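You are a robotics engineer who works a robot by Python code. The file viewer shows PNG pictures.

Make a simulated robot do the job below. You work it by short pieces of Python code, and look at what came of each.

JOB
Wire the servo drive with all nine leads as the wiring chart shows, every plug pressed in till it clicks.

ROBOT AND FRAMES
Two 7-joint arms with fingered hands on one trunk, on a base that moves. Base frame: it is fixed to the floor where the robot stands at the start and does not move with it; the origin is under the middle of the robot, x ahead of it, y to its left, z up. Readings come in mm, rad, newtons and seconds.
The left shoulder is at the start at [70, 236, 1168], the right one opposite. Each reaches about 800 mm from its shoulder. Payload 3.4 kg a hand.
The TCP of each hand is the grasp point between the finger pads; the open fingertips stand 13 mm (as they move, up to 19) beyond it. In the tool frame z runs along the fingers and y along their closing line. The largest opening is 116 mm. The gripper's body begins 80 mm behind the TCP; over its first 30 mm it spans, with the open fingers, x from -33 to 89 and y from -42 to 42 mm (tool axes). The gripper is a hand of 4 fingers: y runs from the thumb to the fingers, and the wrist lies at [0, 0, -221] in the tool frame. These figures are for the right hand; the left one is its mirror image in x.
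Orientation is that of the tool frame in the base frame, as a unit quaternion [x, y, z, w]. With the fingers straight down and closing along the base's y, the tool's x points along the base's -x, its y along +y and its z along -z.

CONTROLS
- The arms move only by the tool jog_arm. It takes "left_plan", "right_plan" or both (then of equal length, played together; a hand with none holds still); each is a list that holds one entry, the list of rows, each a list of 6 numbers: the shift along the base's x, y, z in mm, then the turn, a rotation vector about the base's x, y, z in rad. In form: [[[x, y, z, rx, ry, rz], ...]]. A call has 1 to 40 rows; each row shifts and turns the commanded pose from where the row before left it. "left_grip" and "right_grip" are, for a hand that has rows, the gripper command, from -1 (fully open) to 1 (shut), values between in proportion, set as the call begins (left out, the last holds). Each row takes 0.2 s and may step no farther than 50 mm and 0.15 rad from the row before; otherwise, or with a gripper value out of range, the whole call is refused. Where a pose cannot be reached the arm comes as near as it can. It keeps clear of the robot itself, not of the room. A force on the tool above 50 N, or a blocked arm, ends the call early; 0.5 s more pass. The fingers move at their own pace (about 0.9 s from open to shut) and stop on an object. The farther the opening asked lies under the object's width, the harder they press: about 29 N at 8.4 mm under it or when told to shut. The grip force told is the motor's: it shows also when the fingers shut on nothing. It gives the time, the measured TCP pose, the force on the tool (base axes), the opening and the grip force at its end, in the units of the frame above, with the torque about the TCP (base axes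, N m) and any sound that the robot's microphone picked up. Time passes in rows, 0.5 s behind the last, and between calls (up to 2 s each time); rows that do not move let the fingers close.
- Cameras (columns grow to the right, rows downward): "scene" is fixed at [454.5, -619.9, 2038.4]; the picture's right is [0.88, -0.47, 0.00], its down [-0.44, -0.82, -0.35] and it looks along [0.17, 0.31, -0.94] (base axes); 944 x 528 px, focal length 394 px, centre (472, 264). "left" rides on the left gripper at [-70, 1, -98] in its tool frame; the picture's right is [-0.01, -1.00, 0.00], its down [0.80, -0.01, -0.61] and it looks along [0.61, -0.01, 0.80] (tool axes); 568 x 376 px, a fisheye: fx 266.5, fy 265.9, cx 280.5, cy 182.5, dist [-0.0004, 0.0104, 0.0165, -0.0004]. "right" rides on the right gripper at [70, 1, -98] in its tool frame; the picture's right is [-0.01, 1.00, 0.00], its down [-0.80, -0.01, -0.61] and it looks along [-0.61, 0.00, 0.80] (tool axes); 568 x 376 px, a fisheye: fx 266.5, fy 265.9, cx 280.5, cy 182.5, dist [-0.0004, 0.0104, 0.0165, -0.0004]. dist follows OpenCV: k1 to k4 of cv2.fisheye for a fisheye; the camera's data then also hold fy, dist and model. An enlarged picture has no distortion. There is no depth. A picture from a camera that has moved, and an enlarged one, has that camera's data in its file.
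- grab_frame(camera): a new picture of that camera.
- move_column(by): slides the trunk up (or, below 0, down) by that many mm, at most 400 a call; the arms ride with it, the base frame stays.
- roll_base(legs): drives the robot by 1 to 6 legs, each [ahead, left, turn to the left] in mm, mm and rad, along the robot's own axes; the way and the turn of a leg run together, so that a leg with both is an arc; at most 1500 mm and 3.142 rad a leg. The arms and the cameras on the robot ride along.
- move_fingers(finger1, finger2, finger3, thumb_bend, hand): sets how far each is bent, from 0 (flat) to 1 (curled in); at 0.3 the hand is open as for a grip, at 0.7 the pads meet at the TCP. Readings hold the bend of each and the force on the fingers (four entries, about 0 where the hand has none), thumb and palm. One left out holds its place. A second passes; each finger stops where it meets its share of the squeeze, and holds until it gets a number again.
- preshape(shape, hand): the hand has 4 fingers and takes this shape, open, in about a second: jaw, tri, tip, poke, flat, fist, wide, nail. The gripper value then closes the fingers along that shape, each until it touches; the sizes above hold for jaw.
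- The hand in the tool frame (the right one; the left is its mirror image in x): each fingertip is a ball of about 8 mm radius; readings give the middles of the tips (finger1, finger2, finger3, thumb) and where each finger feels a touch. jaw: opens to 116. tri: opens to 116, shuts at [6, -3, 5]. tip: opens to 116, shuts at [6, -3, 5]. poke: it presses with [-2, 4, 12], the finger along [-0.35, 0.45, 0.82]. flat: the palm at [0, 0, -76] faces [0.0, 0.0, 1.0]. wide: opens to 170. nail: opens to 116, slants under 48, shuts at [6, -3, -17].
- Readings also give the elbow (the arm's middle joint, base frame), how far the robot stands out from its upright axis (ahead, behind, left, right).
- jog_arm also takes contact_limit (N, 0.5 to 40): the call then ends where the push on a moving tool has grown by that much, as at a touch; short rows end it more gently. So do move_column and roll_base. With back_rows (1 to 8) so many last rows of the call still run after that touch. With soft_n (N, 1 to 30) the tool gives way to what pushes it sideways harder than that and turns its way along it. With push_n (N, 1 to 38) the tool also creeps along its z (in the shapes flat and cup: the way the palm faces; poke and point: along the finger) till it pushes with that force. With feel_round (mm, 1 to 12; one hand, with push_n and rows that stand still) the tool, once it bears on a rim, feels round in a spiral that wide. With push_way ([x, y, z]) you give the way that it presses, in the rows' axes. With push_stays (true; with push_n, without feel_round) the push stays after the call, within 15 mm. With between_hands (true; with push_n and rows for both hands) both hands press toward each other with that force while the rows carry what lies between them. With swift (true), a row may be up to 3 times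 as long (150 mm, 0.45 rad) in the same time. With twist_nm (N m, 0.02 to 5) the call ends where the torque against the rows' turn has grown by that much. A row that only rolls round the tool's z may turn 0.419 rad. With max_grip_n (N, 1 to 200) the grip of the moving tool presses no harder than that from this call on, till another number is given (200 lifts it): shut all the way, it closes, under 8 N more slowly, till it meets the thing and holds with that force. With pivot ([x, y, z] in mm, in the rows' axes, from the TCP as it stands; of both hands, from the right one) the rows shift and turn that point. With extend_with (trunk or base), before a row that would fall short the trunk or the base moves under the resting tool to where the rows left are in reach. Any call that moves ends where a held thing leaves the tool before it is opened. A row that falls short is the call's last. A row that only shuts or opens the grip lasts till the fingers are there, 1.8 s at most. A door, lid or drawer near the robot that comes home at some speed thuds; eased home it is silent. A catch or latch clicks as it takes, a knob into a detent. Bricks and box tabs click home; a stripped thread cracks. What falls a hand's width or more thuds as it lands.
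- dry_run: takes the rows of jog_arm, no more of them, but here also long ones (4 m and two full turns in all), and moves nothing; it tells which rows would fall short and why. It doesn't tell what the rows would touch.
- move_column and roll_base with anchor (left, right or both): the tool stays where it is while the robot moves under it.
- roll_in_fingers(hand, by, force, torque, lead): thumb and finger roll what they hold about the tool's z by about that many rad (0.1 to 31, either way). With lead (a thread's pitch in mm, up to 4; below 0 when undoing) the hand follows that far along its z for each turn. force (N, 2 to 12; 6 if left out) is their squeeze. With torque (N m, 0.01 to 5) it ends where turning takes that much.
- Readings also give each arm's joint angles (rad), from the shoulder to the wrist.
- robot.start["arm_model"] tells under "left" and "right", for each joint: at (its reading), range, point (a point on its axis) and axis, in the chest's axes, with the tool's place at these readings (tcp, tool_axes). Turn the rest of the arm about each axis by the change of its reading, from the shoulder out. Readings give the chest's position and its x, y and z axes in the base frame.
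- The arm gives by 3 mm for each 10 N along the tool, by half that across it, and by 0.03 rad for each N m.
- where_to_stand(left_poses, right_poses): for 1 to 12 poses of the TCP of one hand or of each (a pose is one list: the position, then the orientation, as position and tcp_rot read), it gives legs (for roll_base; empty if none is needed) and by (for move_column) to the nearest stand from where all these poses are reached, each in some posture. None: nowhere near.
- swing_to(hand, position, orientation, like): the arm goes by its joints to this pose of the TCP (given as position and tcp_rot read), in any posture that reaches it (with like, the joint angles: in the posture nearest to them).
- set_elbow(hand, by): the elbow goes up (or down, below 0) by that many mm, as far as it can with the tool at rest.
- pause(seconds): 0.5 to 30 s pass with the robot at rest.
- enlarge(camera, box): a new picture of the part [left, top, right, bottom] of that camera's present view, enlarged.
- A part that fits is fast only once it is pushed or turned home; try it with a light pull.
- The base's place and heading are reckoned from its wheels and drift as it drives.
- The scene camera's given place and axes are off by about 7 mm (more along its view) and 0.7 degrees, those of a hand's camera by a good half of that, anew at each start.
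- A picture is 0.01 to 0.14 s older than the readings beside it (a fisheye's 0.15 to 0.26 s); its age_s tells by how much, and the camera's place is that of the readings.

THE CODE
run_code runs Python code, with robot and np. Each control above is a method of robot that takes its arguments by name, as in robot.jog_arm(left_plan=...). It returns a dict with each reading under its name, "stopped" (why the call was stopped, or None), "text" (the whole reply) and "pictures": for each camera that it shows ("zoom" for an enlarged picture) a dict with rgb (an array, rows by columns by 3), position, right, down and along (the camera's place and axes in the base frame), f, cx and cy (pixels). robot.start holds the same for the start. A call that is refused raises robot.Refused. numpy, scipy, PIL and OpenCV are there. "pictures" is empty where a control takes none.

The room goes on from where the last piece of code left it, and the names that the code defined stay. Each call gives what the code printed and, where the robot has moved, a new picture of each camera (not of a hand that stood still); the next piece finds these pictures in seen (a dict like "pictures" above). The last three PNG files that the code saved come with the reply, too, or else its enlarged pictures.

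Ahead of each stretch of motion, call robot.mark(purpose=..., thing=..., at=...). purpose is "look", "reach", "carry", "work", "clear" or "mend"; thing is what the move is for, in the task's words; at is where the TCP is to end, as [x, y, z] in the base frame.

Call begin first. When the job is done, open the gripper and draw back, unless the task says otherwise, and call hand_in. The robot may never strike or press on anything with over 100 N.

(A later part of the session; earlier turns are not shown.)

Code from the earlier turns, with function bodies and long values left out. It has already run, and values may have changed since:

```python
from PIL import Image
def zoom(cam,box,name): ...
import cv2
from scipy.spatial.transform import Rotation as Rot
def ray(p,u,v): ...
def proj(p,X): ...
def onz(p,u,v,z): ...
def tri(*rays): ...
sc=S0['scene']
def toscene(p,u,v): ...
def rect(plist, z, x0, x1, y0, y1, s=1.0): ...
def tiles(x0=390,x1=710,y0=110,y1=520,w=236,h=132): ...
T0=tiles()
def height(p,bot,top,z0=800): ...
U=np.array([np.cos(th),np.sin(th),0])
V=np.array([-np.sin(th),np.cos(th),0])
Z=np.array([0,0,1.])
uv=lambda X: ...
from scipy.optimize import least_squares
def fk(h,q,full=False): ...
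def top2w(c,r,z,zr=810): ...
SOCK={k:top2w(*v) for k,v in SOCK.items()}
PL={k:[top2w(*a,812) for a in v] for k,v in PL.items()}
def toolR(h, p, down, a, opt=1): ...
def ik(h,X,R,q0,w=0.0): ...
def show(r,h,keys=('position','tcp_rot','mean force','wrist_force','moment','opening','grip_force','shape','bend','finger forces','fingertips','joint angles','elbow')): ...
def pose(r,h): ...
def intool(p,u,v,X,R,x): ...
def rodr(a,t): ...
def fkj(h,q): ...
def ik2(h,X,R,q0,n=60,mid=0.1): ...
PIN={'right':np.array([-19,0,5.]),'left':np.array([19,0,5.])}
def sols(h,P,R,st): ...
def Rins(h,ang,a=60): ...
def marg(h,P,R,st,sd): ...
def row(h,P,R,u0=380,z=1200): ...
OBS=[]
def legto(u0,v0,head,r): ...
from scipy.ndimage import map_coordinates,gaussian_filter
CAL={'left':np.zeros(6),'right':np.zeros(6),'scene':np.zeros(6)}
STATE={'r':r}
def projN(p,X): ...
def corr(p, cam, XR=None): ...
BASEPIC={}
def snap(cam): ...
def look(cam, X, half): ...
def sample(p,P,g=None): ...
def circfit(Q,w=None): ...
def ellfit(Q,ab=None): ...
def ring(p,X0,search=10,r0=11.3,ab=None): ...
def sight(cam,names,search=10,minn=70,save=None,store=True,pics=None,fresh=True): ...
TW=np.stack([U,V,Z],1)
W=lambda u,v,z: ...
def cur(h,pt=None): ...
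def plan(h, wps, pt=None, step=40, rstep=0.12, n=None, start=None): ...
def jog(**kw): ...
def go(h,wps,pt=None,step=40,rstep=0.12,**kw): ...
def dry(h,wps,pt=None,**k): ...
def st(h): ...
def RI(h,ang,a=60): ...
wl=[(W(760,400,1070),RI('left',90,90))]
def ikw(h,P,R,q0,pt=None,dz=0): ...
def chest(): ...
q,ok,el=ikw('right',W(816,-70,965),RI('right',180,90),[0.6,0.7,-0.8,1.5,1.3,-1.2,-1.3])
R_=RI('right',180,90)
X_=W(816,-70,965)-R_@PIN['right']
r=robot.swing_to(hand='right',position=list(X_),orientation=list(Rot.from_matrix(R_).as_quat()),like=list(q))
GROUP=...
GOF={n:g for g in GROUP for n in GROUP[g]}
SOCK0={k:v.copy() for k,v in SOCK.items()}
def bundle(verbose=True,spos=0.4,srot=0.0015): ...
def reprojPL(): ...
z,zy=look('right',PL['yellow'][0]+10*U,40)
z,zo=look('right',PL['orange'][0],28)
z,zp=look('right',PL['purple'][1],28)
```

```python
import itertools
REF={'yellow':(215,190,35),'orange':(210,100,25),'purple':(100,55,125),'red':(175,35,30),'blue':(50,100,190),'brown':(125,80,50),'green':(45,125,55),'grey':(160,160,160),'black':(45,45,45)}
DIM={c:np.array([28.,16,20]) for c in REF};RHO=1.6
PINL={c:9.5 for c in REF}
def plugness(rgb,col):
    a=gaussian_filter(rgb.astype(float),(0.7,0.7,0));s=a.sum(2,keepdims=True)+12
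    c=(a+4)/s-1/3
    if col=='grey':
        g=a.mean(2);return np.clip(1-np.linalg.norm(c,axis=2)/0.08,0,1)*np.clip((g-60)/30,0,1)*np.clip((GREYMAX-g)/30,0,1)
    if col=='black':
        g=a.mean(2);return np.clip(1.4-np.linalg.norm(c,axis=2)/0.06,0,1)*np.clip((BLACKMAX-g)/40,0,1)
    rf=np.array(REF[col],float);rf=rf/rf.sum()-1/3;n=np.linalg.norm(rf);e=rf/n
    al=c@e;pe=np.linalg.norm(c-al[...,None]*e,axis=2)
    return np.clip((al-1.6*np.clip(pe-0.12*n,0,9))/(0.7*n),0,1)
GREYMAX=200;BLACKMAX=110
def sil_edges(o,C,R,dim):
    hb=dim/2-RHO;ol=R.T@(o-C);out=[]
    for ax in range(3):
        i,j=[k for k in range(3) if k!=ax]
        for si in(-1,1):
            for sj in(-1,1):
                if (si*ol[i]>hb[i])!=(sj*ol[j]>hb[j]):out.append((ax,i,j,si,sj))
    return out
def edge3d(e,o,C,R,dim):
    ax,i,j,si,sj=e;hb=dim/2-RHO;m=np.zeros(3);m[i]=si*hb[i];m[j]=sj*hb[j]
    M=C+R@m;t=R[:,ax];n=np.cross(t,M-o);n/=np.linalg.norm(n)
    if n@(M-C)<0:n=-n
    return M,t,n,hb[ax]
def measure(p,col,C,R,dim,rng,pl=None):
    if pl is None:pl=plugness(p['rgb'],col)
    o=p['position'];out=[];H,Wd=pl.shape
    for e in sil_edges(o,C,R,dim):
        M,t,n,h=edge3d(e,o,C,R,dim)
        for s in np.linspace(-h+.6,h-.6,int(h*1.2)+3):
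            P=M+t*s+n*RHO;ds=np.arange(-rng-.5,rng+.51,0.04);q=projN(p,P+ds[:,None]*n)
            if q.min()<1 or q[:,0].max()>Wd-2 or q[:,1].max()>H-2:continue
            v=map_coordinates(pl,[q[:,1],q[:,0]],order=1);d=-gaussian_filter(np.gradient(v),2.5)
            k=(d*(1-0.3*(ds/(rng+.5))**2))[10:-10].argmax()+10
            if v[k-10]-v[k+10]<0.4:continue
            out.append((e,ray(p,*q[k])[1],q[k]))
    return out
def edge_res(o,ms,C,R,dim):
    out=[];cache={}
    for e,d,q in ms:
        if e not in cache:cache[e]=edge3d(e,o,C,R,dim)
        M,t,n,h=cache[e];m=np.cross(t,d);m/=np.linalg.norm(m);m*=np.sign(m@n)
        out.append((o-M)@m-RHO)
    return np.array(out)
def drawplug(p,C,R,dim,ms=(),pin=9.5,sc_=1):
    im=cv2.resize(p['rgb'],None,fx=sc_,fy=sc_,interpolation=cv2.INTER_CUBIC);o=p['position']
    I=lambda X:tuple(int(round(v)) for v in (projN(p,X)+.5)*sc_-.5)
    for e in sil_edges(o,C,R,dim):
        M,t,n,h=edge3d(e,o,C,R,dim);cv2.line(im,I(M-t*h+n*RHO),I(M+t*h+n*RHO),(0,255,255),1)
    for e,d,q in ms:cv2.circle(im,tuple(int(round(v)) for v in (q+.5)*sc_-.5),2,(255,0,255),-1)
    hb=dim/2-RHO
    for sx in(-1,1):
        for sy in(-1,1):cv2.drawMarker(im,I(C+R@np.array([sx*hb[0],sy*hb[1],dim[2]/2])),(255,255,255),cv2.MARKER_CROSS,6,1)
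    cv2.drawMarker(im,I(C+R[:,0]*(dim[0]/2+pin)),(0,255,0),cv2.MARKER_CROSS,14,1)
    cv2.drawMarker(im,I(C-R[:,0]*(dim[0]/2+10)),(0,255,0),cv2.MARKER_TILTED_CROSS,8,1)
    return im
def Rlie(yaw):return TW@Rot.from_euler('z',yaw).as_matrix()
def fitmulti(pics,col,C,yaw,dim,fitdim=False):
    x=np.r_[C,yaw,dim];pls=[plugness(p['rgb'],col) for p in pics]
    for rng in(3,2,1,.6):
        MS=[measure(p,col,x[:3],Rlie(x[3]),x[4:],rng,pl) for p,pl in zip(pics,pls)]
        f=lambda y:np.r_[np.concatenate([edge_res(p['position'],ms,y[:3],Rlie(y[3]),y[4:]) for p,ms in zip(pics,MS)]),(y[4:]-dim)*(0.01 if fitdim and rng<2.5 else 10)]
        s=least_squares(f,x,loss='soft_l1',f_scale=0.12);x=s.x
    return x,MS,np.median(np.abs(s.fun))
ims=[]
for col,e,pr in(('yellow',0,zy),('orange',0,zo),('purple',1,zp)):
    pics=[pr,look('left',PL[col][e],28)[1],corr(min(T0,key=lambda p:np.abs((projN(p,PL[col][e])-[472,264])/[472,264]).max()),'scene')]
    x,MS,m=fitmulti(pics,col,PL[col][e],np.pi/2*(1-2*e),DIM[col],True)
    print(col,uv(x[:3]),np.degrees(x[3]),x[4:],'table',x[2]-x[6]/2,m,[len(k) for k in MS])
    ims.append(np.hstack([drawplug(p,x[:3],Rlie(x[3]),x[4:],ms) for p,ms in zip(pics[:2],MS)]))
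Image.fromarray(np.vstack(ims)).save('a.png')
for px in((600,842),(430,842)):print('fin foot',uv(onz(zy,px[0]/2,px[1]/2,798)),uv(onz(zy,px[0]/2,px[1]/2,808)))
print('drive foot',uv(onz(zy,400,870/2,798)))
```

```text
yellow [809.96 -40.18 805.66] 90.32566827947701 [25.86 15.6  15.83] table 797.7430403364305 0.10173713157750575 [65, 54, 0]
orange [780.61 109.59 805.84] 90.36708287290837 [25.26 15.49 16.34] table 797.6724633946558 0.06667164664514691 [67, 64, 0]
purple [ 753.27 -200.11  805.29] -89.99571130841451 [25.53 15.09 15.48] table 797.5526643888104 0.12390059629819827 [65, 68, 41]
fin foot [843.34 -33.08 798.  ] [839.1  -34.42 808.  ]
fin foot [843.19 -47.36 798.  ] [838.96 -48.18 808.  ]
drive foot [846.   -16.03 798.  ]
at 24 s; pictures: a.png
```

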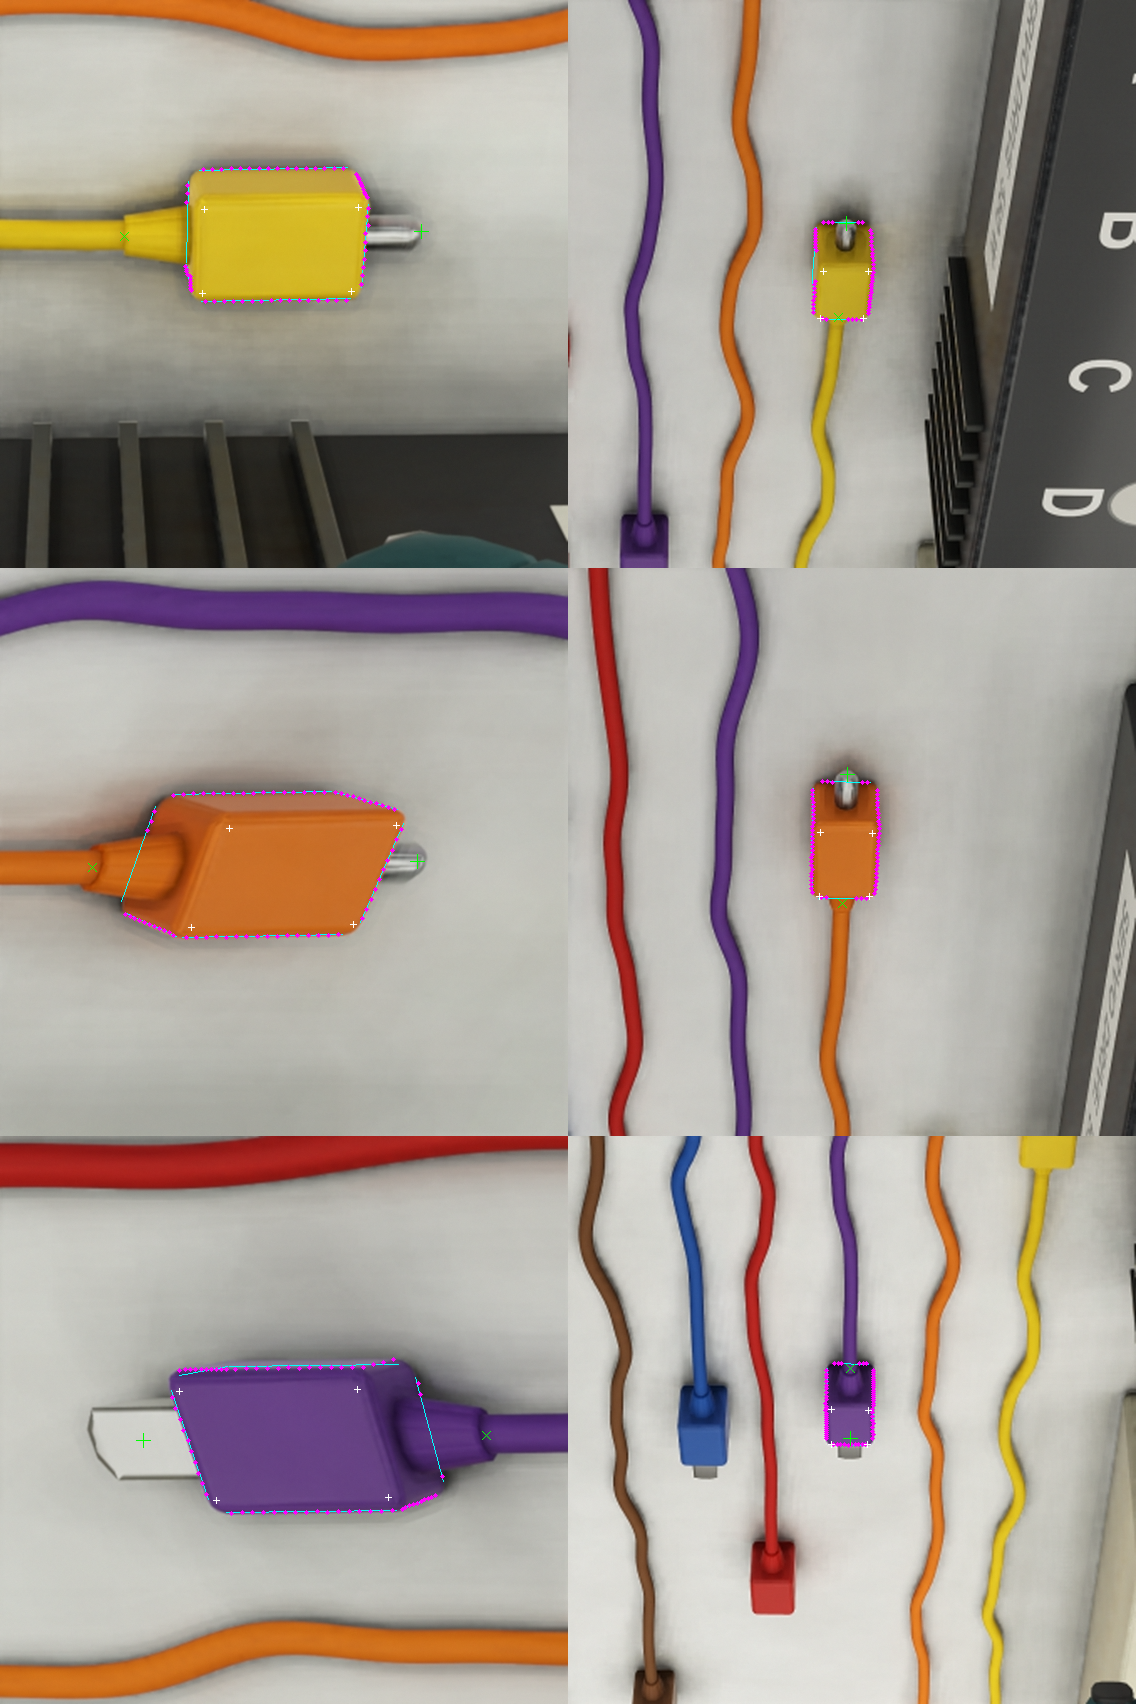

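```python
X,R=pose(STATE['r'],'right');tips=np.array(STATE['r']['right_fingertips']);print(tips)
z=robot.enlarge(camera='right',box=[215,105,360,250])['pictures']['zoom'];zt=corr(z,'right')
im=cv2.resize(zt['rgb'],None,fx=2,fy=2,interpolation=cv2.INTER_CUBIC)
for t_ in tips:
    P=X+R@t_;q=projN(zt,P);rr=8*zt['f']/((P-zt['position'])@zt['along'])
    cv2.circle(im,tuple(int(v) for v in q*2+.5),int(rr*2),(255,0,0),1);print(q*2,rr*2)
Image.fromarray(im).save('a.png')
T1=[corr(p,'scene') for p in T0]
def topview(pl,u0,u1,v0,v1,z=801,s=2.,grid=50):
    us=np.arange(u1,u0,-1/s);vs=np.arange(v1,v0,-1/s);A,B=np.meshgrid(us,vs,indexing='ij')
    P=A[...,None]*U+B[...,None]*V+z*Z;out=np.zeros(A.shape+(3,),np.uint8)
    for p in pl:
        q=projN(p,P).astype(np.float32);h,w=p['rgb'].shape[:2];m=(q[...,0]>=0)&(q[...,1]>=0)&(q[...,0]<=w-1)&(q[...,1]<=h-1)
        out[m]=cv2.remap(p['rgb'],q[...,0],q[...,1],cv2.INTER_LINEAR)[m]
    for u in range(int(np.ceil(u0/grid)*grid),int(u1),grid):
        y=int((u1-u)*s);cv2.line(out,(0,y),(14,y),(255,0,0),1);cv2.putText(out,str(u),(16,y+4),0,0.4,(255,0,0),1)
        for v in range(int(np.ceil(v0/grid)*grid),int(v1),grid):cv2.drawMarker(out,(int((v1-v)*s),y),(0,150,255),cv2.MARKER_CROSS,5,1)
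    for v in range(int(np.ceil(v0/grid)*grid),int(v1),grid):
        x_=int((v1-v)*s);cv2.line(out,(x_,0),(x_,10),(255,0,0),1);cv2.putText(out,str(v),(x_-12,22),0,0.4,(255,0,0),1)
    return out
Image.fromarray(topview(T1,660,870,-260,200,s=3,grid=20)).save('b.png')
```

```text
[[ 19.1  18.4 -16.6]
 [-18.7  22.    4.9]
 [-18.9 -21.5   4.7]
 [ 18.7 -19.4 -18.6]]
[893.64 369.02] 158.41461801420866
[840.33 677.68] 112.97348095998102
[226.74 685.61] 112.73821865678981
[141.3  402.16] 160.12489730287825
at 24 s; pictures: a.png, b.png
```

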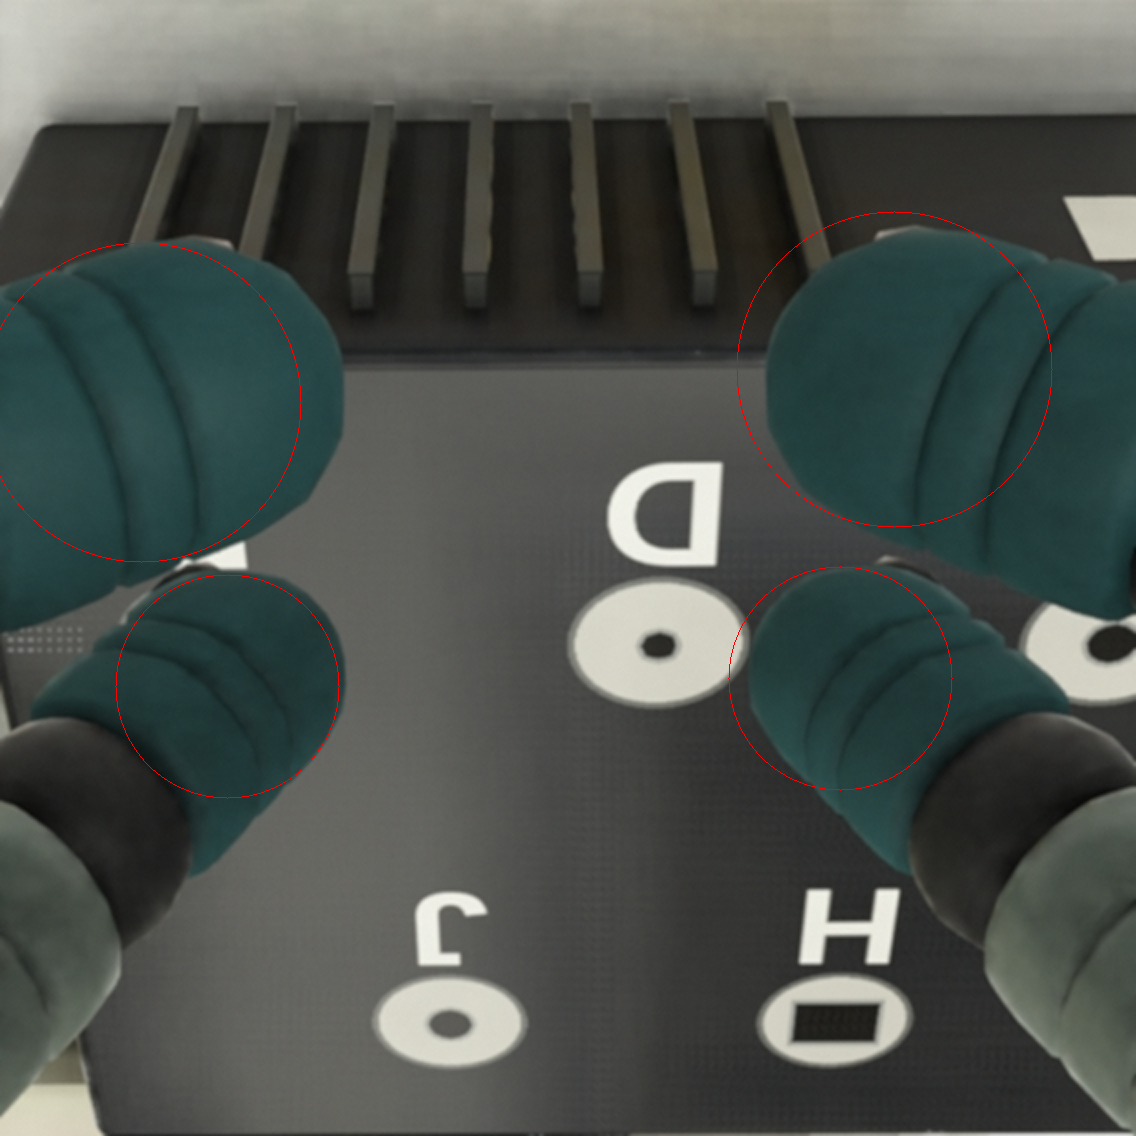

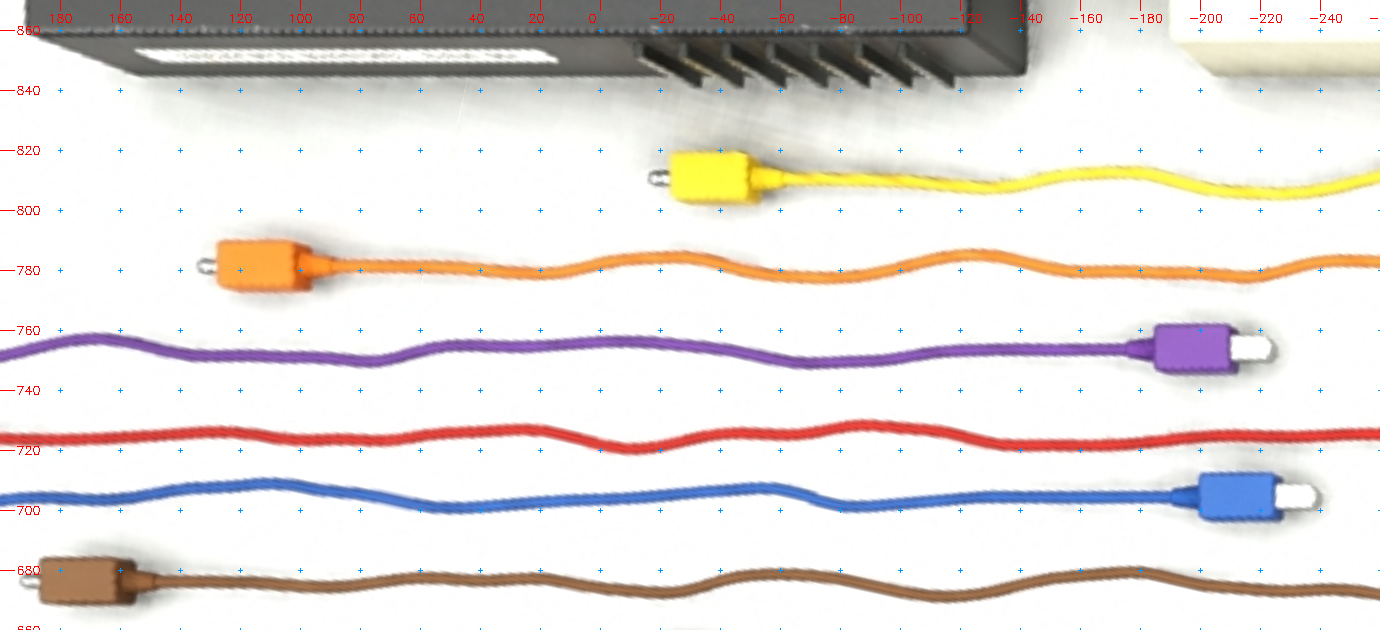

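```python
TIPOBS=[]
for t_,px in zip(tips,[(923.6,381),(859,678),(233,678),(183,399)]):
    o,d=ray(z,px[0]/2-.25,px[1]/2-.25);TIPOBS.append(('right',t_,R.T@(o-X),R.T@d))
ZFIX=[]  # (group, z, sd)
def bundle(verbose=True,spos=0.4,srot=0.0015,nshow=6):
    names=list(SOCK0);gs=list(GROUP);views=sorted({(o['t'],o['cam']) for o in OBS if o['cam']!='scene'})
    vi={v:i for i,v in enumerate(views)};ci={'left':0,'right':1,'scene':2}
    n0=18;n1=n0+2*len(names);n2=n1+4;n3=n2+6*len(views)
    x0=np.zeros(n3)
    for c,i in ci.items():x0[6*i:6*i+6]=CAL[c]
    x0[n0:n1]=np.array([SOCK[n][:2] for n in names]).ravel();x0[n1:n2]=[SOCK[GROUP[g][0]][2] for g in gs]
    I=np.array([ci[o['cam']] for o in OBS]);Vv=np.array([vi.get((o['t'],o['cam']),-1) for o in OBS]);Ni=np.array([names.index(o['name']) for o in OBS]);Gi=np.array([gs.index(GOF[o['name']]) for o in OBS])
    Rs=np.array([o['XR'][1] if o['XR'] else np.eye(3) for o in OBS]);Xs=np.array([o['XR'][0] if o['XR'] else o['o'] for o in OBS]);Os=np.array([o['o'] for o in OBS]);Ds=np.array([o['d'] for o in OBS])
    sig=np.where(I==2,0.15,0.08)
    def res(x):
        C=x[:18].reshape(3,6)[I];E=np.vstack([x[n2:].reshape(-1,6),np.zeros(6)])[Vv]
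        S=np.c_[x[n0:n1].reshape(-1,2)[Ni],x[n1:n2][Gi]]
        o=Os+np.einsum('nij,nj->ni',Rs,C[:,:3]);d=Rot.from_rotvec(np.einsum('nij,nj->ni',Rs,C[:,3:])).apply(Ds)
        Re=Rot.from_rotvec(E[:,3:]);o=Xs+E[:,:3]+Re.apply(o-Xs);d=Re.apply(d)
        return np.cross(S-o,d)
    def f(x):
        C=x[:18].reshape(3,6);E=x[n2:].reshape(-1,6);S=x[n0:n1].reshape(-1,2);D=lambda a,b:np.linalg.norm(S[names.index(a)]-S[names.index(b)])
        ex=[(D('A','E')-240)/.15,(D('PANEL','FOOT')-170)/.15]+[(x[n1+gs.index(g)]-zz)/sd for g,zz,sd in ZFIX]
        for c,t_,o,d in TIPOBS:ex+=list(np.cross(t_-o-C[ci[c],:3],Rot.from_rotvec(C[ci[c],3:]).apply(d))/0.8)
        return np.r_[(res(x)/sig[:,None]).ravel(),ex,(C[:2,:3]/3.5).ravel(),(C[:2,3:]/.006).ravel(),C[2,:3]/12,C[2,3:]/.015,(E[:,:3]/spos).ravel(),(E[:,3:]/srot).ravel()]
    s=least_squares(f,x0,loss='soft_l1',f_scale=2.5,x_scale='jac',max_nfev=25);x=s.x
    for c,i in ci.items():CAL[c]=x[6*i:6*i+6].copy()
    for i,n in enumerate(names):SOCK[n]=np.r_[x[n0+2*i:n0+2*i+2],x[n1+gs.index(GOF[n])]]
    sd=np.sqrt(np.diag(np.linalg.pinv(s.jac.T@s.jac)))
    e=np.linalg.norm(res(x),axis=1)
    if verbose:
        for c,i in ci.items():print(c,CAL[c][:3],CAL[c][3:]*1000,'sd',sd[6*i:6*i+3],sd[6*i+3:6*i+6]*1000)
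        print('rms %.3f max %.3f'%(np.sqrt((e**2).mean()),e.max()),OBS[e.argmax()]['name'],OBS[e.argmax()]['cam'],'z',x[n1:n2],sd[n1:n2],'C',uv(SOCK['C']))
        for v in views[-nshow:]:E=x[n2+6*vi[v]:n2+6*vi[v]+6];print('  ',v,TW.T@E[:3],TW.T@E[3:]*1000)
bundle()
for c in DIM:DIM[c]=np.array([25.8,15.7,15.8])
def fitlie(pics,col,C,yaw,zc,rngs=(3,1.5,.7)):
    x=np.r_[C[:2],yaw];pls=[plugness(p['rgb'],col) for p in pics];dim=DIM[col]
    for rng in rngs:
        MS=[measure(p,col,np.r_[x[:2],zc],Rlie(x[2]),dim,rng,pl) for p,pl in zip(pics,pls)]
        f=lambda y:np.r_[np.concatenate([edge_res(p['position'],ms,np.r_[y[:2],zc],Rlie(y[2]),dim) for p,ms in zip(pics,MS)]),(y-x)*[.01,.01,.1]]
        s=least_squares(f,x,loss='soft_l1',f_scale=0.15);x=s.x
    return np.r_[x[:2],zc],x[2],MS,np.median(np.abs(s.fun))
TZ=lambda:SOCK['C'][2]-70
z,zy=look('right',PL['yellow'][0],30)
C,yaw,MS,m=fitlie([zy],'yellow',PL['yellow'][0],np.pi/2,TZ()+8);print(uv(C),np.degrees(yaw),m)
PL['yellow'][0]=C
r=robot.move_fingers(hand='right',finger2=0.62,finger3=0.62);STATE['r']=r
robot.mark(purpose='reach',thing='yellow lead',at=list(C-3.5*U+30*Z))
r=go('right',[(C+13*U+70*Z,None),(C+15.5*U+24*Z,None)])
st('right');print(r['right_fingertips'])
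```

```text
left [ 3.54 -4.22  3.62] [ 0.19  0.9  -5.99] sd [0.58 0.81 1.28] [1.51 1.4  2.43]
right [ 1.02 -1.91 -5.04] [ 3.33  0.45 -0.65] sd [0.84 0.4  1.18] [1.24 2.22 2.42]
scene [-3.01 -8.54 -8.16] [ 2.87 -8.58  1.67] sd [3.7 2.2 2.1] [1.76 3.04 2.3 ]
rms 0.030 max 0.074 D scene z [867.34 857.3  847.3  956.73] [1.28 1.3  1.32 0.64] C [889.74   6.1  867.34]
   (15.9, 'left') [-0.02 -0.01 -0.07] [ 0.2  -0.63  0.7 ]
   (15.9, 'right') [-0.02 -0.14  0.24] [ 0.15 -0.77 -0.83]
   (23.7, 'left') [ 0.03 -0.03  0.03] [-0.67 -0.15 -0.39]
   (23.7, 'right') [ 0.    0.2  -0.18] [-0.35  0.91  0.69]
[810.04 -41.24 805.34] 89.97447393761978 0.05612245482184186
t 26.3 right pinch uv [825.81 -43.59 830.67] z [-0. -0. -1.] y [ 0.  1. -0.] F [ 0.16  0.56 -0.5 ] q [ 1.42  0.81 -1.74  1.94  1.37 -1.35 -0.41] elbow [ 664.02 -305.33 1132.7 ] chest 1166.8
[[19.1, 18.4, -16.6], [-18.9, 19.1, 4.6], [-18.8, -19.4, 5.6], [18.7, -19.4, -18.6]]
at 26 s; pictures: scene, right, 154_zoom.png
```

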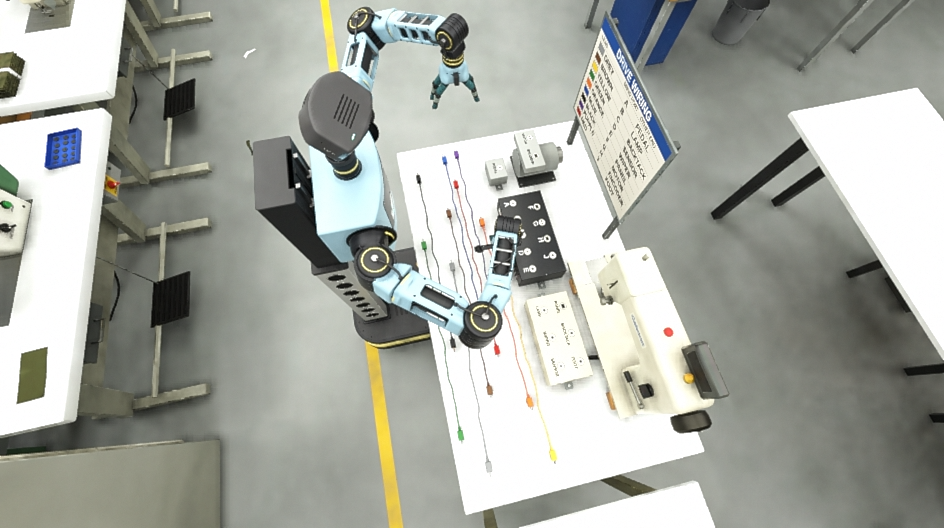

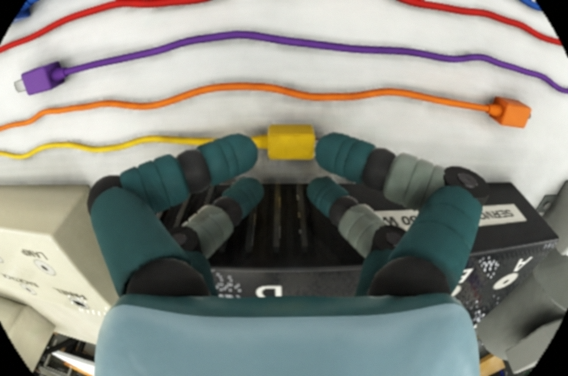

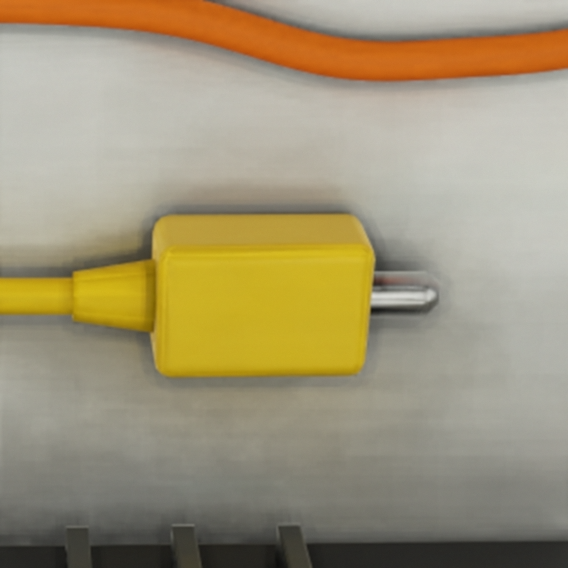

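```python
snap('right');z,zy=look('right',C,24)
C,yaw,MS,m=fitlie([zy],'yellow',C,np.pi/2,TZ()+8);print(uv(C),np.degrees(yaw),m)
P,R=cur('right');T=C+15.5*U;T[2]=TZ()+5
d=T-P
rows=[[d[0],d[1],-5,0,0,0]]+[[0,0,-4,0,0,0]]*3+[[0,0,(d[2]+17)/4,0,0,0]]*4
r=jog(right_plan=rows,contact_limit=2.5)
st('right');print(r['right_finger forces'],r['right_fingertips'],TZ())
```

```text
[806.94 -42.46 805.34] 89.82630265339596 0.13396838730799976
!! stopped in row 7 (right hand): the force on the tool changed by as much as was asked; the commanded pose now lies on the row's line, as far along as the tool got ["stopped in row 7 (right hand): the force on the tool changed by as much as was asked; the commanded pose now lies on the row's line, as far along as the tool got"]
t 28.3 right pinch uv [822.31 -39.89 809.11] z [ 0. -0. -1.] y [ 0.  1. -0.] F [ 0.88 -0.17  0.6 ] q [ 1.37  0.79 -1.76  1.92  1.32 -1.32 -0.39] elbow [ 661.98 -297.9  1120.3 ] chest 1166.7
[0.0, 0.7, 0.0, 0.0, 0.1, 0.0] [[19.1, 18.4, -16.6], [-18.9, 19.1, 4.6], [-18.8, -19.4, 5.6], [18.7, -19.4, -18.6]] 797.3408286986783
at 28 s; pictures: scene, right, 159_zoom.png
```

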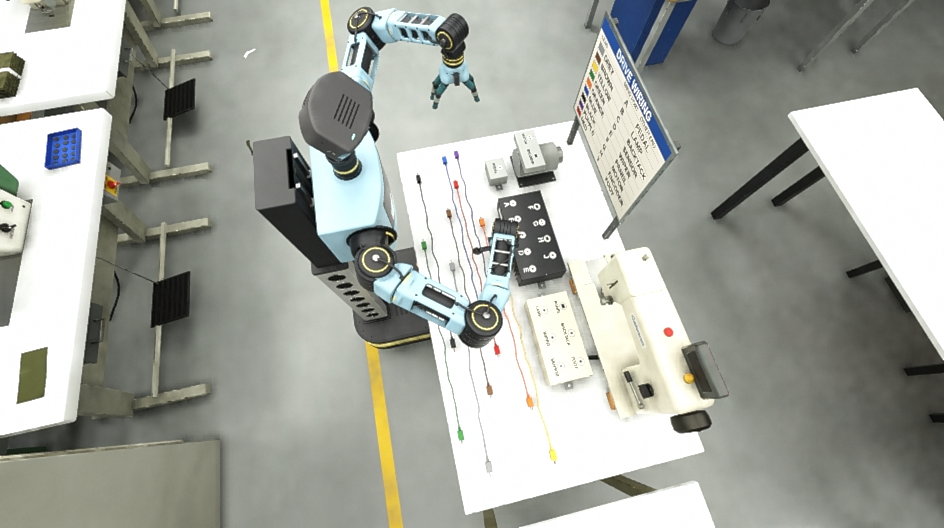

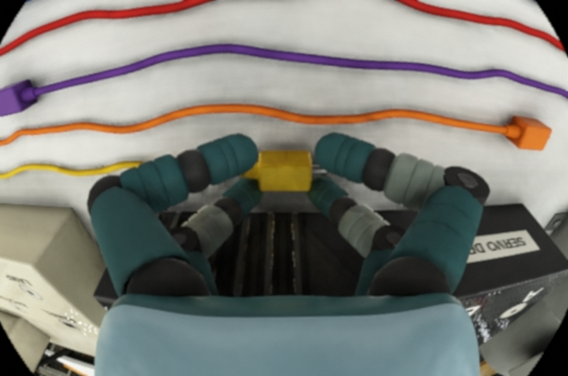

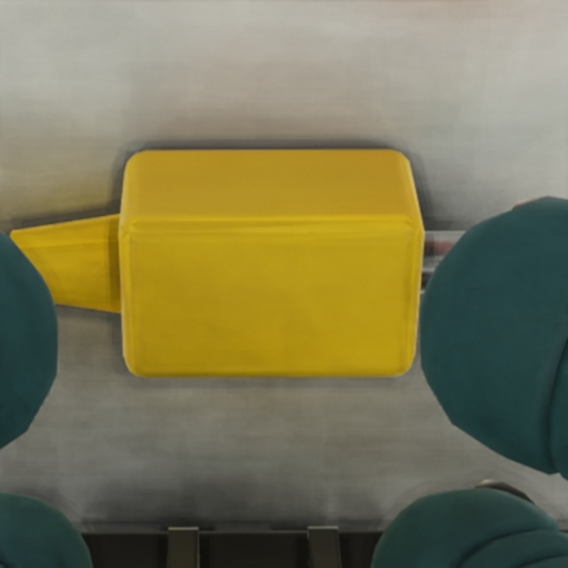

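```python
zy_prev=zy
snap('right');z,zy=look('right',C,30)
ims=[]
for p in(zy_prev,zy):
    x,MS,m=fitmulti([p],'yellow',C,np.pi/2,DIM['yellow']);print(uv(x[:3]),np.degrees(x[3]),m)
    ims.append(drawplug(p,x[:3],Rlie(x[3]),x[4:],MS[0]))
Image.fromarray(np.hstack(ims)).save('a.png')
print(STATE['r']['text'])
o=sight('right',['B','C','D','E','LAMP'],8,save='b.png',store=False)
```

```text
[807.96 -42.3  803.36] 89.88772999014151 0.022319082235482846
[806.68 -41.24 807.11] 89.89089293308601 0.05559226523156169
time: 28.3
left_position: [842.6, 204.1, 1074.6]
left_tcp_rot: [-0.606, 0.796, 0.001, -0.002]
left_wrist_force: [0.0, 0.4, -0.2]
left_moment: [-0.02, 0.0, -0.03]
left_opening: 115.9
left_grip_force: 0.0
left_shape: tip
left_bend: [0.3, 0.3, 0.3, 0.3]
left_finger forces: [0.1, 0.0, 0.0, 0.1, 0.0, 0.1]
left_fingertips: [[-19.2, 66.0, 5.0], [18.9, 66.4, 4.9], [19.3, -65.9, 5.0], [-18.9, -66.1, 5.3]]
left_joint angles: [1.836, 1.351, -1.414, 2.11, -1.293, 1.894, 0.81]
left_elbow: [679.6, 442.9, 1195.6]
right_position: [763.9, -251.7, 814.1]
right_tcp_rot: [0.136, 0.991, -0.001, 0.0]
right_wrist_force: [0.8, -0.4, 0.6]
right_moment: [0.05, 0.01, -0.03]
right_opening: 22.5
right_grip_force: 0.2
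right_shape: fingers
right_bend: [0.67, 0.62, 0.62, 0.48]
right_finger forces: [0.0, 0.7, 0.0, 0.0, 0.1, 0.0]
right_fingertips: [[19.1, 18.4, -16.6], [-18.9, 19.1, 4.6], [-18.8, -19.4, 5.6], [18.7, -19.4, -18.6]]
right_touch: [-, [-18.7, 21.7, 13.7], -, -]
right_joint angles: [1.374, 0.787, -1.756, 1.922, 1.318, -1.318, -0.387]
right_elbow: [559.1, -463.0, 1120.3]
right joints allow a turn about the tool's z of: [3.491, -2.618]
trunk travel left (down, up): [-673.0, 267.0]
robot x, y, heading: [405.7, 3.6, -0.269]
stands out: [463.0, 263.0, 564.0, 476.0]
chest position: [403.6, 4.1, 1166.7]
chest axes: [[0.9638, -0.2665, -0.0025], [0.2665, 0.9638, -0.0005], [0.0025, -0.0002, 1.0]]
stopped in row 7 (right hand): the force on the tool changed by as much as was asked; the commanded pose now lies on the row's line, as far along as the tool got
right LAMP d(uv) [-2.06 -0.08] r 10.11 10.99 n 81 sd 0.04
at 28 s; pictures: a.png, b.png
```

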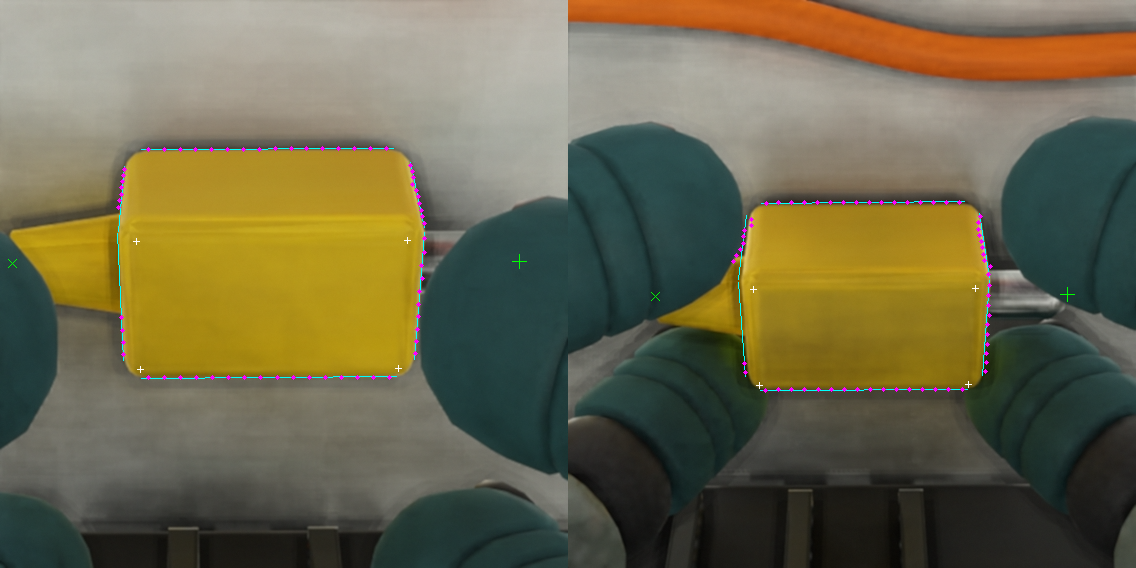

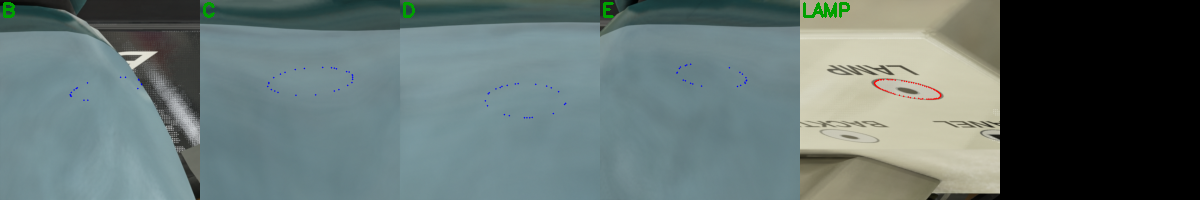

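```python
MOUNT={}
for h in('left','right'):
    X0,R0=pose(robot.start,h);p=robot.start['pictures'][h]
    MOUNT[h]=(R0.T@(p['position']-X0),R0.T@np.stack([p['right'],p['down'],p['along']],1));print(MOUNT[h][0])
def pose_from_pic(p,h):
    A=np.stack([p['right'],p['down'],p['along']],1);R=Rot.from_matrix(A@MOUNT[h][1].T).as_matrix()
    return np.array(p['position'])-R@MOUNT[h][0],R
Xp,Rp=pose_from_pic(BASEPIC['right'],'right');print('now',uv(Xp+Rp@PIN['right']),uv(cur('right')[0]))
print('prev',uv(zy_prev['position']-Rp@(MOUNT['right'][0]+CAL['right'][:3])+Rp@PIN['right']))
P,R=cur('right')
robot.mark(purpose='work',thing='yellow lead',at=list(P-49*U-19*U))
rows=[list(np.r_[-1*U+1.8*Z,0,0,0])]+[list(np.r_[-s*U,0,0,0]) for s in(4,6,8,8,8,7,4,2)]
r=jog(right_plan=rows,contact_limit=8)
st('right');print(r['right_finger forces'])
snap('right');z,zy=look('right',cur('right')[0]-15*U,45);Image.fromarray(zy['rgb']).save('a.png')
```

```text
[-70.11  -0.65 -97.38]
[ 69.6   0.3 -96.7]
now [820.56 -40.77 809.8 ] [822.31 -39.89 809.11]
prev [825.11 -45.52 831.11]
t 31.0 right pinch uv [774.65 -40.05 810.01] z [ 0. -0. -1.] y [ 0.  1. -0.] F [ 0.34 -0.11 -0.2 ] q [ 1.35  0.86 -1.77  2.11  1.25 -1.33 -0.27] elbow [ 644.61 -316.17 1119.1 ] chest 1166.8
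[0.1, 0.1, 0.5, 0.1, 0.0, 0.1]
at 31 s; pictures: scene, right, a.png
```

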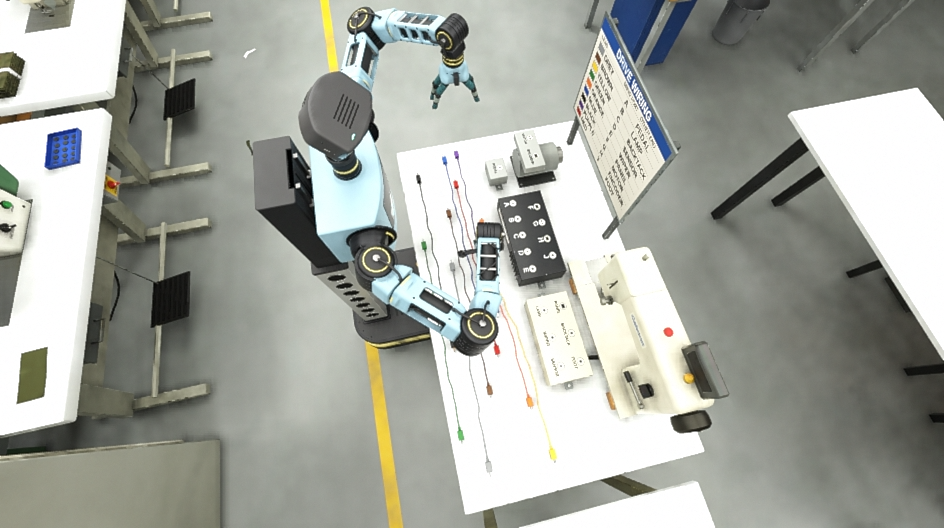

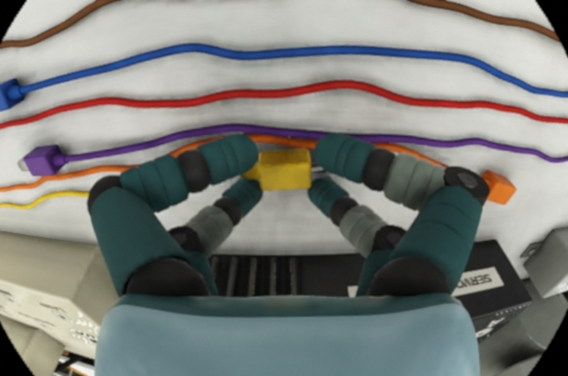

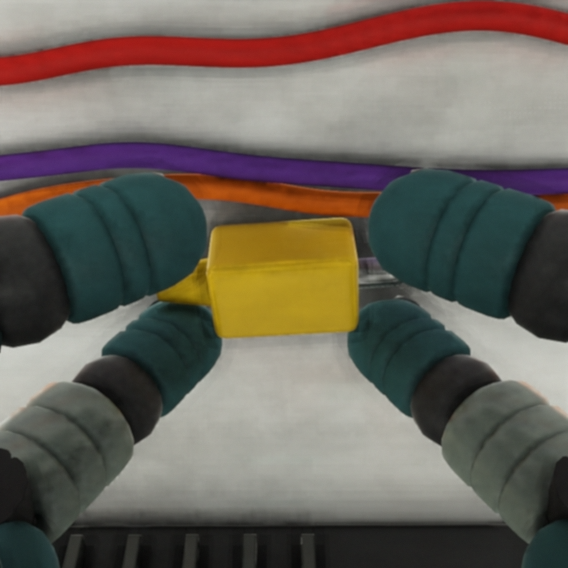

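```python
seenv=set()
for o in OBS:
    if o['cam']!='scene' and (o['cam'],o['t']) not in seenv:
        seenv.add((o['cam'],o['t']));X,R=o['XR'];print(o['cam'],o['t'],R.T@(o['o']-X))
np.set_printoptions(precision=4)
for h in('right','left'):
    X,R=pose(STATE['r'],h)
    for i in range(2):
        p=snap(h);print(h,p['position'],R.T@(p['position']-X),R.T@p['along'],R.T@p['right'])
    p=seen.get(h)
    if p is not None:print(' seen',p['position'],R.T@(p['position']-X),R.T@p['along'])
    print(MOUNT[h][1].T)
np.set_printoptions(precision=2)
g=robot.grab_frame(camera='right');print(g.keys())
d=robot.dry_run(right_plan=[[[0,0,0,0,0,0]]]);print(d.keys(),d['text'])
print(STATE['r']['right_position'],STATE['r']['right_tcp_rot'])
```

```text
left 15.9 [-70.58   0.69 -97.36]
right 15.9 [ 69.67   0.57 -98.82]
right 23.7 [ 69.04   0.35 -98.22]
left 23.7 [-70.91   1.76 -96.43]
right [ 649.8 -219.1  912.2] [ 70.9707   0.8184 -97.2211] [-0.6064 -0.0051  0.7951] [-0.0088  1.     -0.0004]
right [ 649.8 -219.1  912.2] [ 70.9707   0.8184 -97.2211] [-0.6064 -0.0051  0.7951] [-0.0088  1.     -0.0004]
 seen [ 649.8 -219.1  912.2] [ 70.9707   0.8184 -97.2211] [-0.6064 -0.0051  0.7951]
[[-0.0091  1.     -0.0005]
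 [-0.7953 -0.0075 -0.6061]
 [-0.6061 -0.0051  0.7954]]
left [ 860.   270.9 1171.4] [-68.9108   1.1057 -96.8323] [ 0.6062 -0.0045  0.7953] [-0.0073 -0.9999 -0.0001]
left [ 860.   270.9 1171.4] [-68.9108   1.1057 -96.8323] [ 0.6062 -0.0045  0.7953] [-0.0073 -0.9999 -0.0001]
 seen [ 860.   270.9 1171.4] [-68.9108   1.1057 -96.8323] [ 0.6062 -0.0045  0.7953]
[[-0.0058 -1.      0.0006]
 [ 0.7961 -0.005  -0.6051]
 [ 0.6052 -0.003   0.796 ]]
dict_keys(['stopped', 'text', 'taken', 'pictures'])
dict_keys(['stopped', 'text', 'every row is in reach', 'right fingertips at the last pose, as now bent (base frame)', 'pictures']) every row is in reach
right fingertips at the last pose, as now bent (base frame): [[704.0, -216.0, 833.0], [741.0, -225.0, 812.0], [730.0, -264.0, 811.0], [694.0, -253.0, 834.0]]
[717.9, -239.2, 815.0] [0.136, 0.991, -0.001, 0.0]
at 31 s; pictures: scene
```

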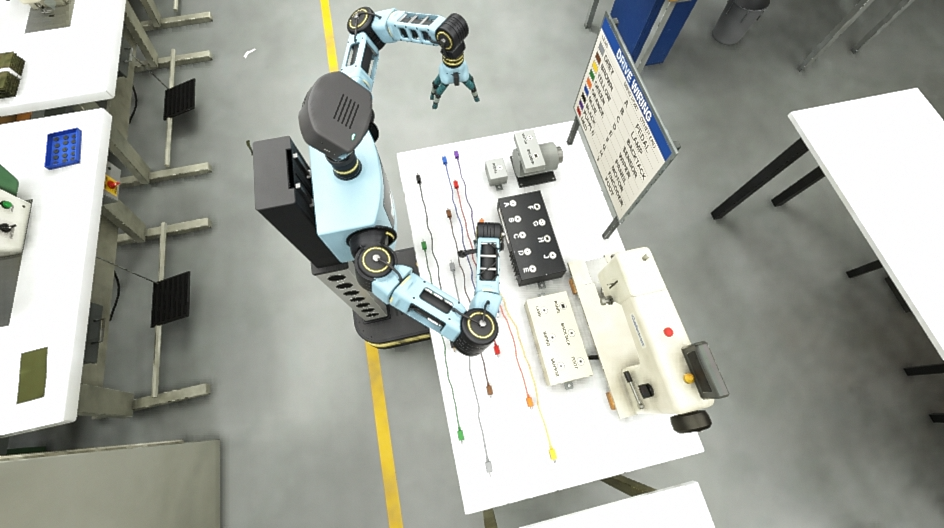

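```python
MOUNT['right']=(np.array([69.9,0.7,-97.8]),Rot.from_matrix(np.array([[-0.009,1,-0.0005],[-0.7953,-0.0075,-0.6061],[-0.6062,-0.0051,0.7953]]).T).as_matrix())
MOUNT['left']=(np.array([-70.0,0.8,-97.6]),Rot.from_matrix(np.array([[-0.0066,-1,0.0003],[0.7957,-0.005,-0.6056],[0.6057,-0.0038,0.7957]]).T).as_matrix())
def hull_mask(p,C,R,dim,shape,k=1):
    cs=np.array(list(itertools.product((-1,1),repeat=3)))*(dim/2-.4)
    q=projN(p,C+cs@R.T)/k;m=np.zeros(shape,np.uint8);cv2.fillConvexPoly(m,cv2.convexHull((q*16).astype(np.int32)),1,shift=4);return m
def coarse(p,col,C,yaw,dyaw=0.6):
    # template search for a lying plug in picture p
    k=3;pl=cv2.resize(plugness(p['rgb'],col).astype(np.float32),None,fx=1/k,fy=1/k,interpolation=cv2.INTER_AREA);best=(-9,)
    for y in yaw+np.linspace(-dyaw,dyaw,int(dyaw/0.06)*2+1):
        R=Rlie(y);m=hull_mask(p,C,R,DIM[col],pl.shape,k);big=hull_mask(p,C,R,DIM[col]+[5,6,0],pl.shape,k)
        ys,xs=np.nonzero(big)
        if len(ys)==0:continue
        t=(m/m.sum()-0.6*(big-m*big)/max(1,(big-m*big).sum())).astype(np.float32)[ys.min():ys.max()+1,xs.min():xs.max()+1]
        s=cv2.matchTemplate(pl,t,cv2.TM_CCORR);j,i=np.unravel_index(s.argmax(),s.shape)
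        if s.max()>best[0]:best=(s.max(),y,(i-xs.min())*k,(j-ys.min())*k)
    q=projN(p,C)+best[2:];return onz(p,*q,C[2]),best[1],best[0]
YAW={c:[np.pi/2,-np.pi/2] for c in PL}
def findplug(cam,col,e,half=36,dyaw=0.6,save=None,zc=None,fresh=True):
    if fresh:snap(cam)
    C=PL[col][e].copy();C[2]=TZ()+8 if zc is None else zc
    z,p=look(cam,C,half)
    C,yaw,s=coarse(p,col,C,YAW[col][e],dyaw)
    if np.linalg.norm(C-PL[col][e])>8:C,yaw,s=coarse(p,col,C,yaw,0.2)
    C2,yaw2,MS,m=fitlie([p],col,C,yaw,C[2],(2,1.2,.7))
    print(col,'LR'[e],cam,'uv',uv(C2),'yaw %.1f'%np.degrees(yaw2),'score %.2f res %.2f n %d'%(s,m,len(MS[0])))
    if len(MS[0])>=15:C,yaw=C2,yaw2
    PL[col][e]=C;YAW[col][e]=yaw
    im=drawplug(p,C,Rlie(yaw),DIM[col],MS[0])
    if save:Image.fromarray(im).save(save)
    return p,im
ZFIX[:]=[('drive',870.0,1.0)]
bundle()
PL['yellow'][0]=W(761,-41,808)
p,i1=findplug('right','yellow',0);p,i2=findplug('right','orange',0);p,i3=findplug('right','purple',1)
Image.fromarray(np.hstack([i1,i2,i3])).save('a.png')
snap('scene');z,p=look('scene',W(770,0,802),150);Image.fromarray(p['rgb']).save('b.png')
```

```text
left [ 3.75 -4.5   2.14] [ 0.07  1.14 -4.85] sd [0.56 0.79 0.92] [1.51 1.39 2.32]
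right [ 1.85 -1.89 -6.34] [ 3.29 -0.26  0.36] sd [0.68 0.41 0.89] [1.24 2.19 2.34]
scene [-4.28 -8.05 -6.92] [ 2.84 -8.95  0.56] sd [3.63 2.18 1.97] [1.77 3.03 2.2 ]
rms 0.033 max 0.108 D scene z [868.93 858.9  848.94 951.71] [0.85 0.87 0.88 0.53] C [889.3    5.91 868.93]
   (15.9, 'left') [-0.07 -0.05 -0.02] [ 0.07 -0.52  0.72]
   (15.9, 'right') [-0.06 -0.15  0.29] [ 0.3  -0.68 -0.86]
   (23.7, 'left') [ 0.    0.03 -0.  ] [-0.56 -0.   -0.47]
   (23.7, 'right') [ 0.13  0.18 -0.08] [-0.48  0.74  0.65]
yellow L right uv [759.7  -39.72 806.93] yaw 93.0 score 0.86 res 0.11 n 64
orange L right uv [773.71 104.31 806.93] yaw 74.7 score 0.71 res 0.13 n 56
purple R right uv [ 748.04 -197.95  806.93] yaw -88.1 score 0.90 res 0.14 n 68
at 31 s; pictures: a.png, b.png
```

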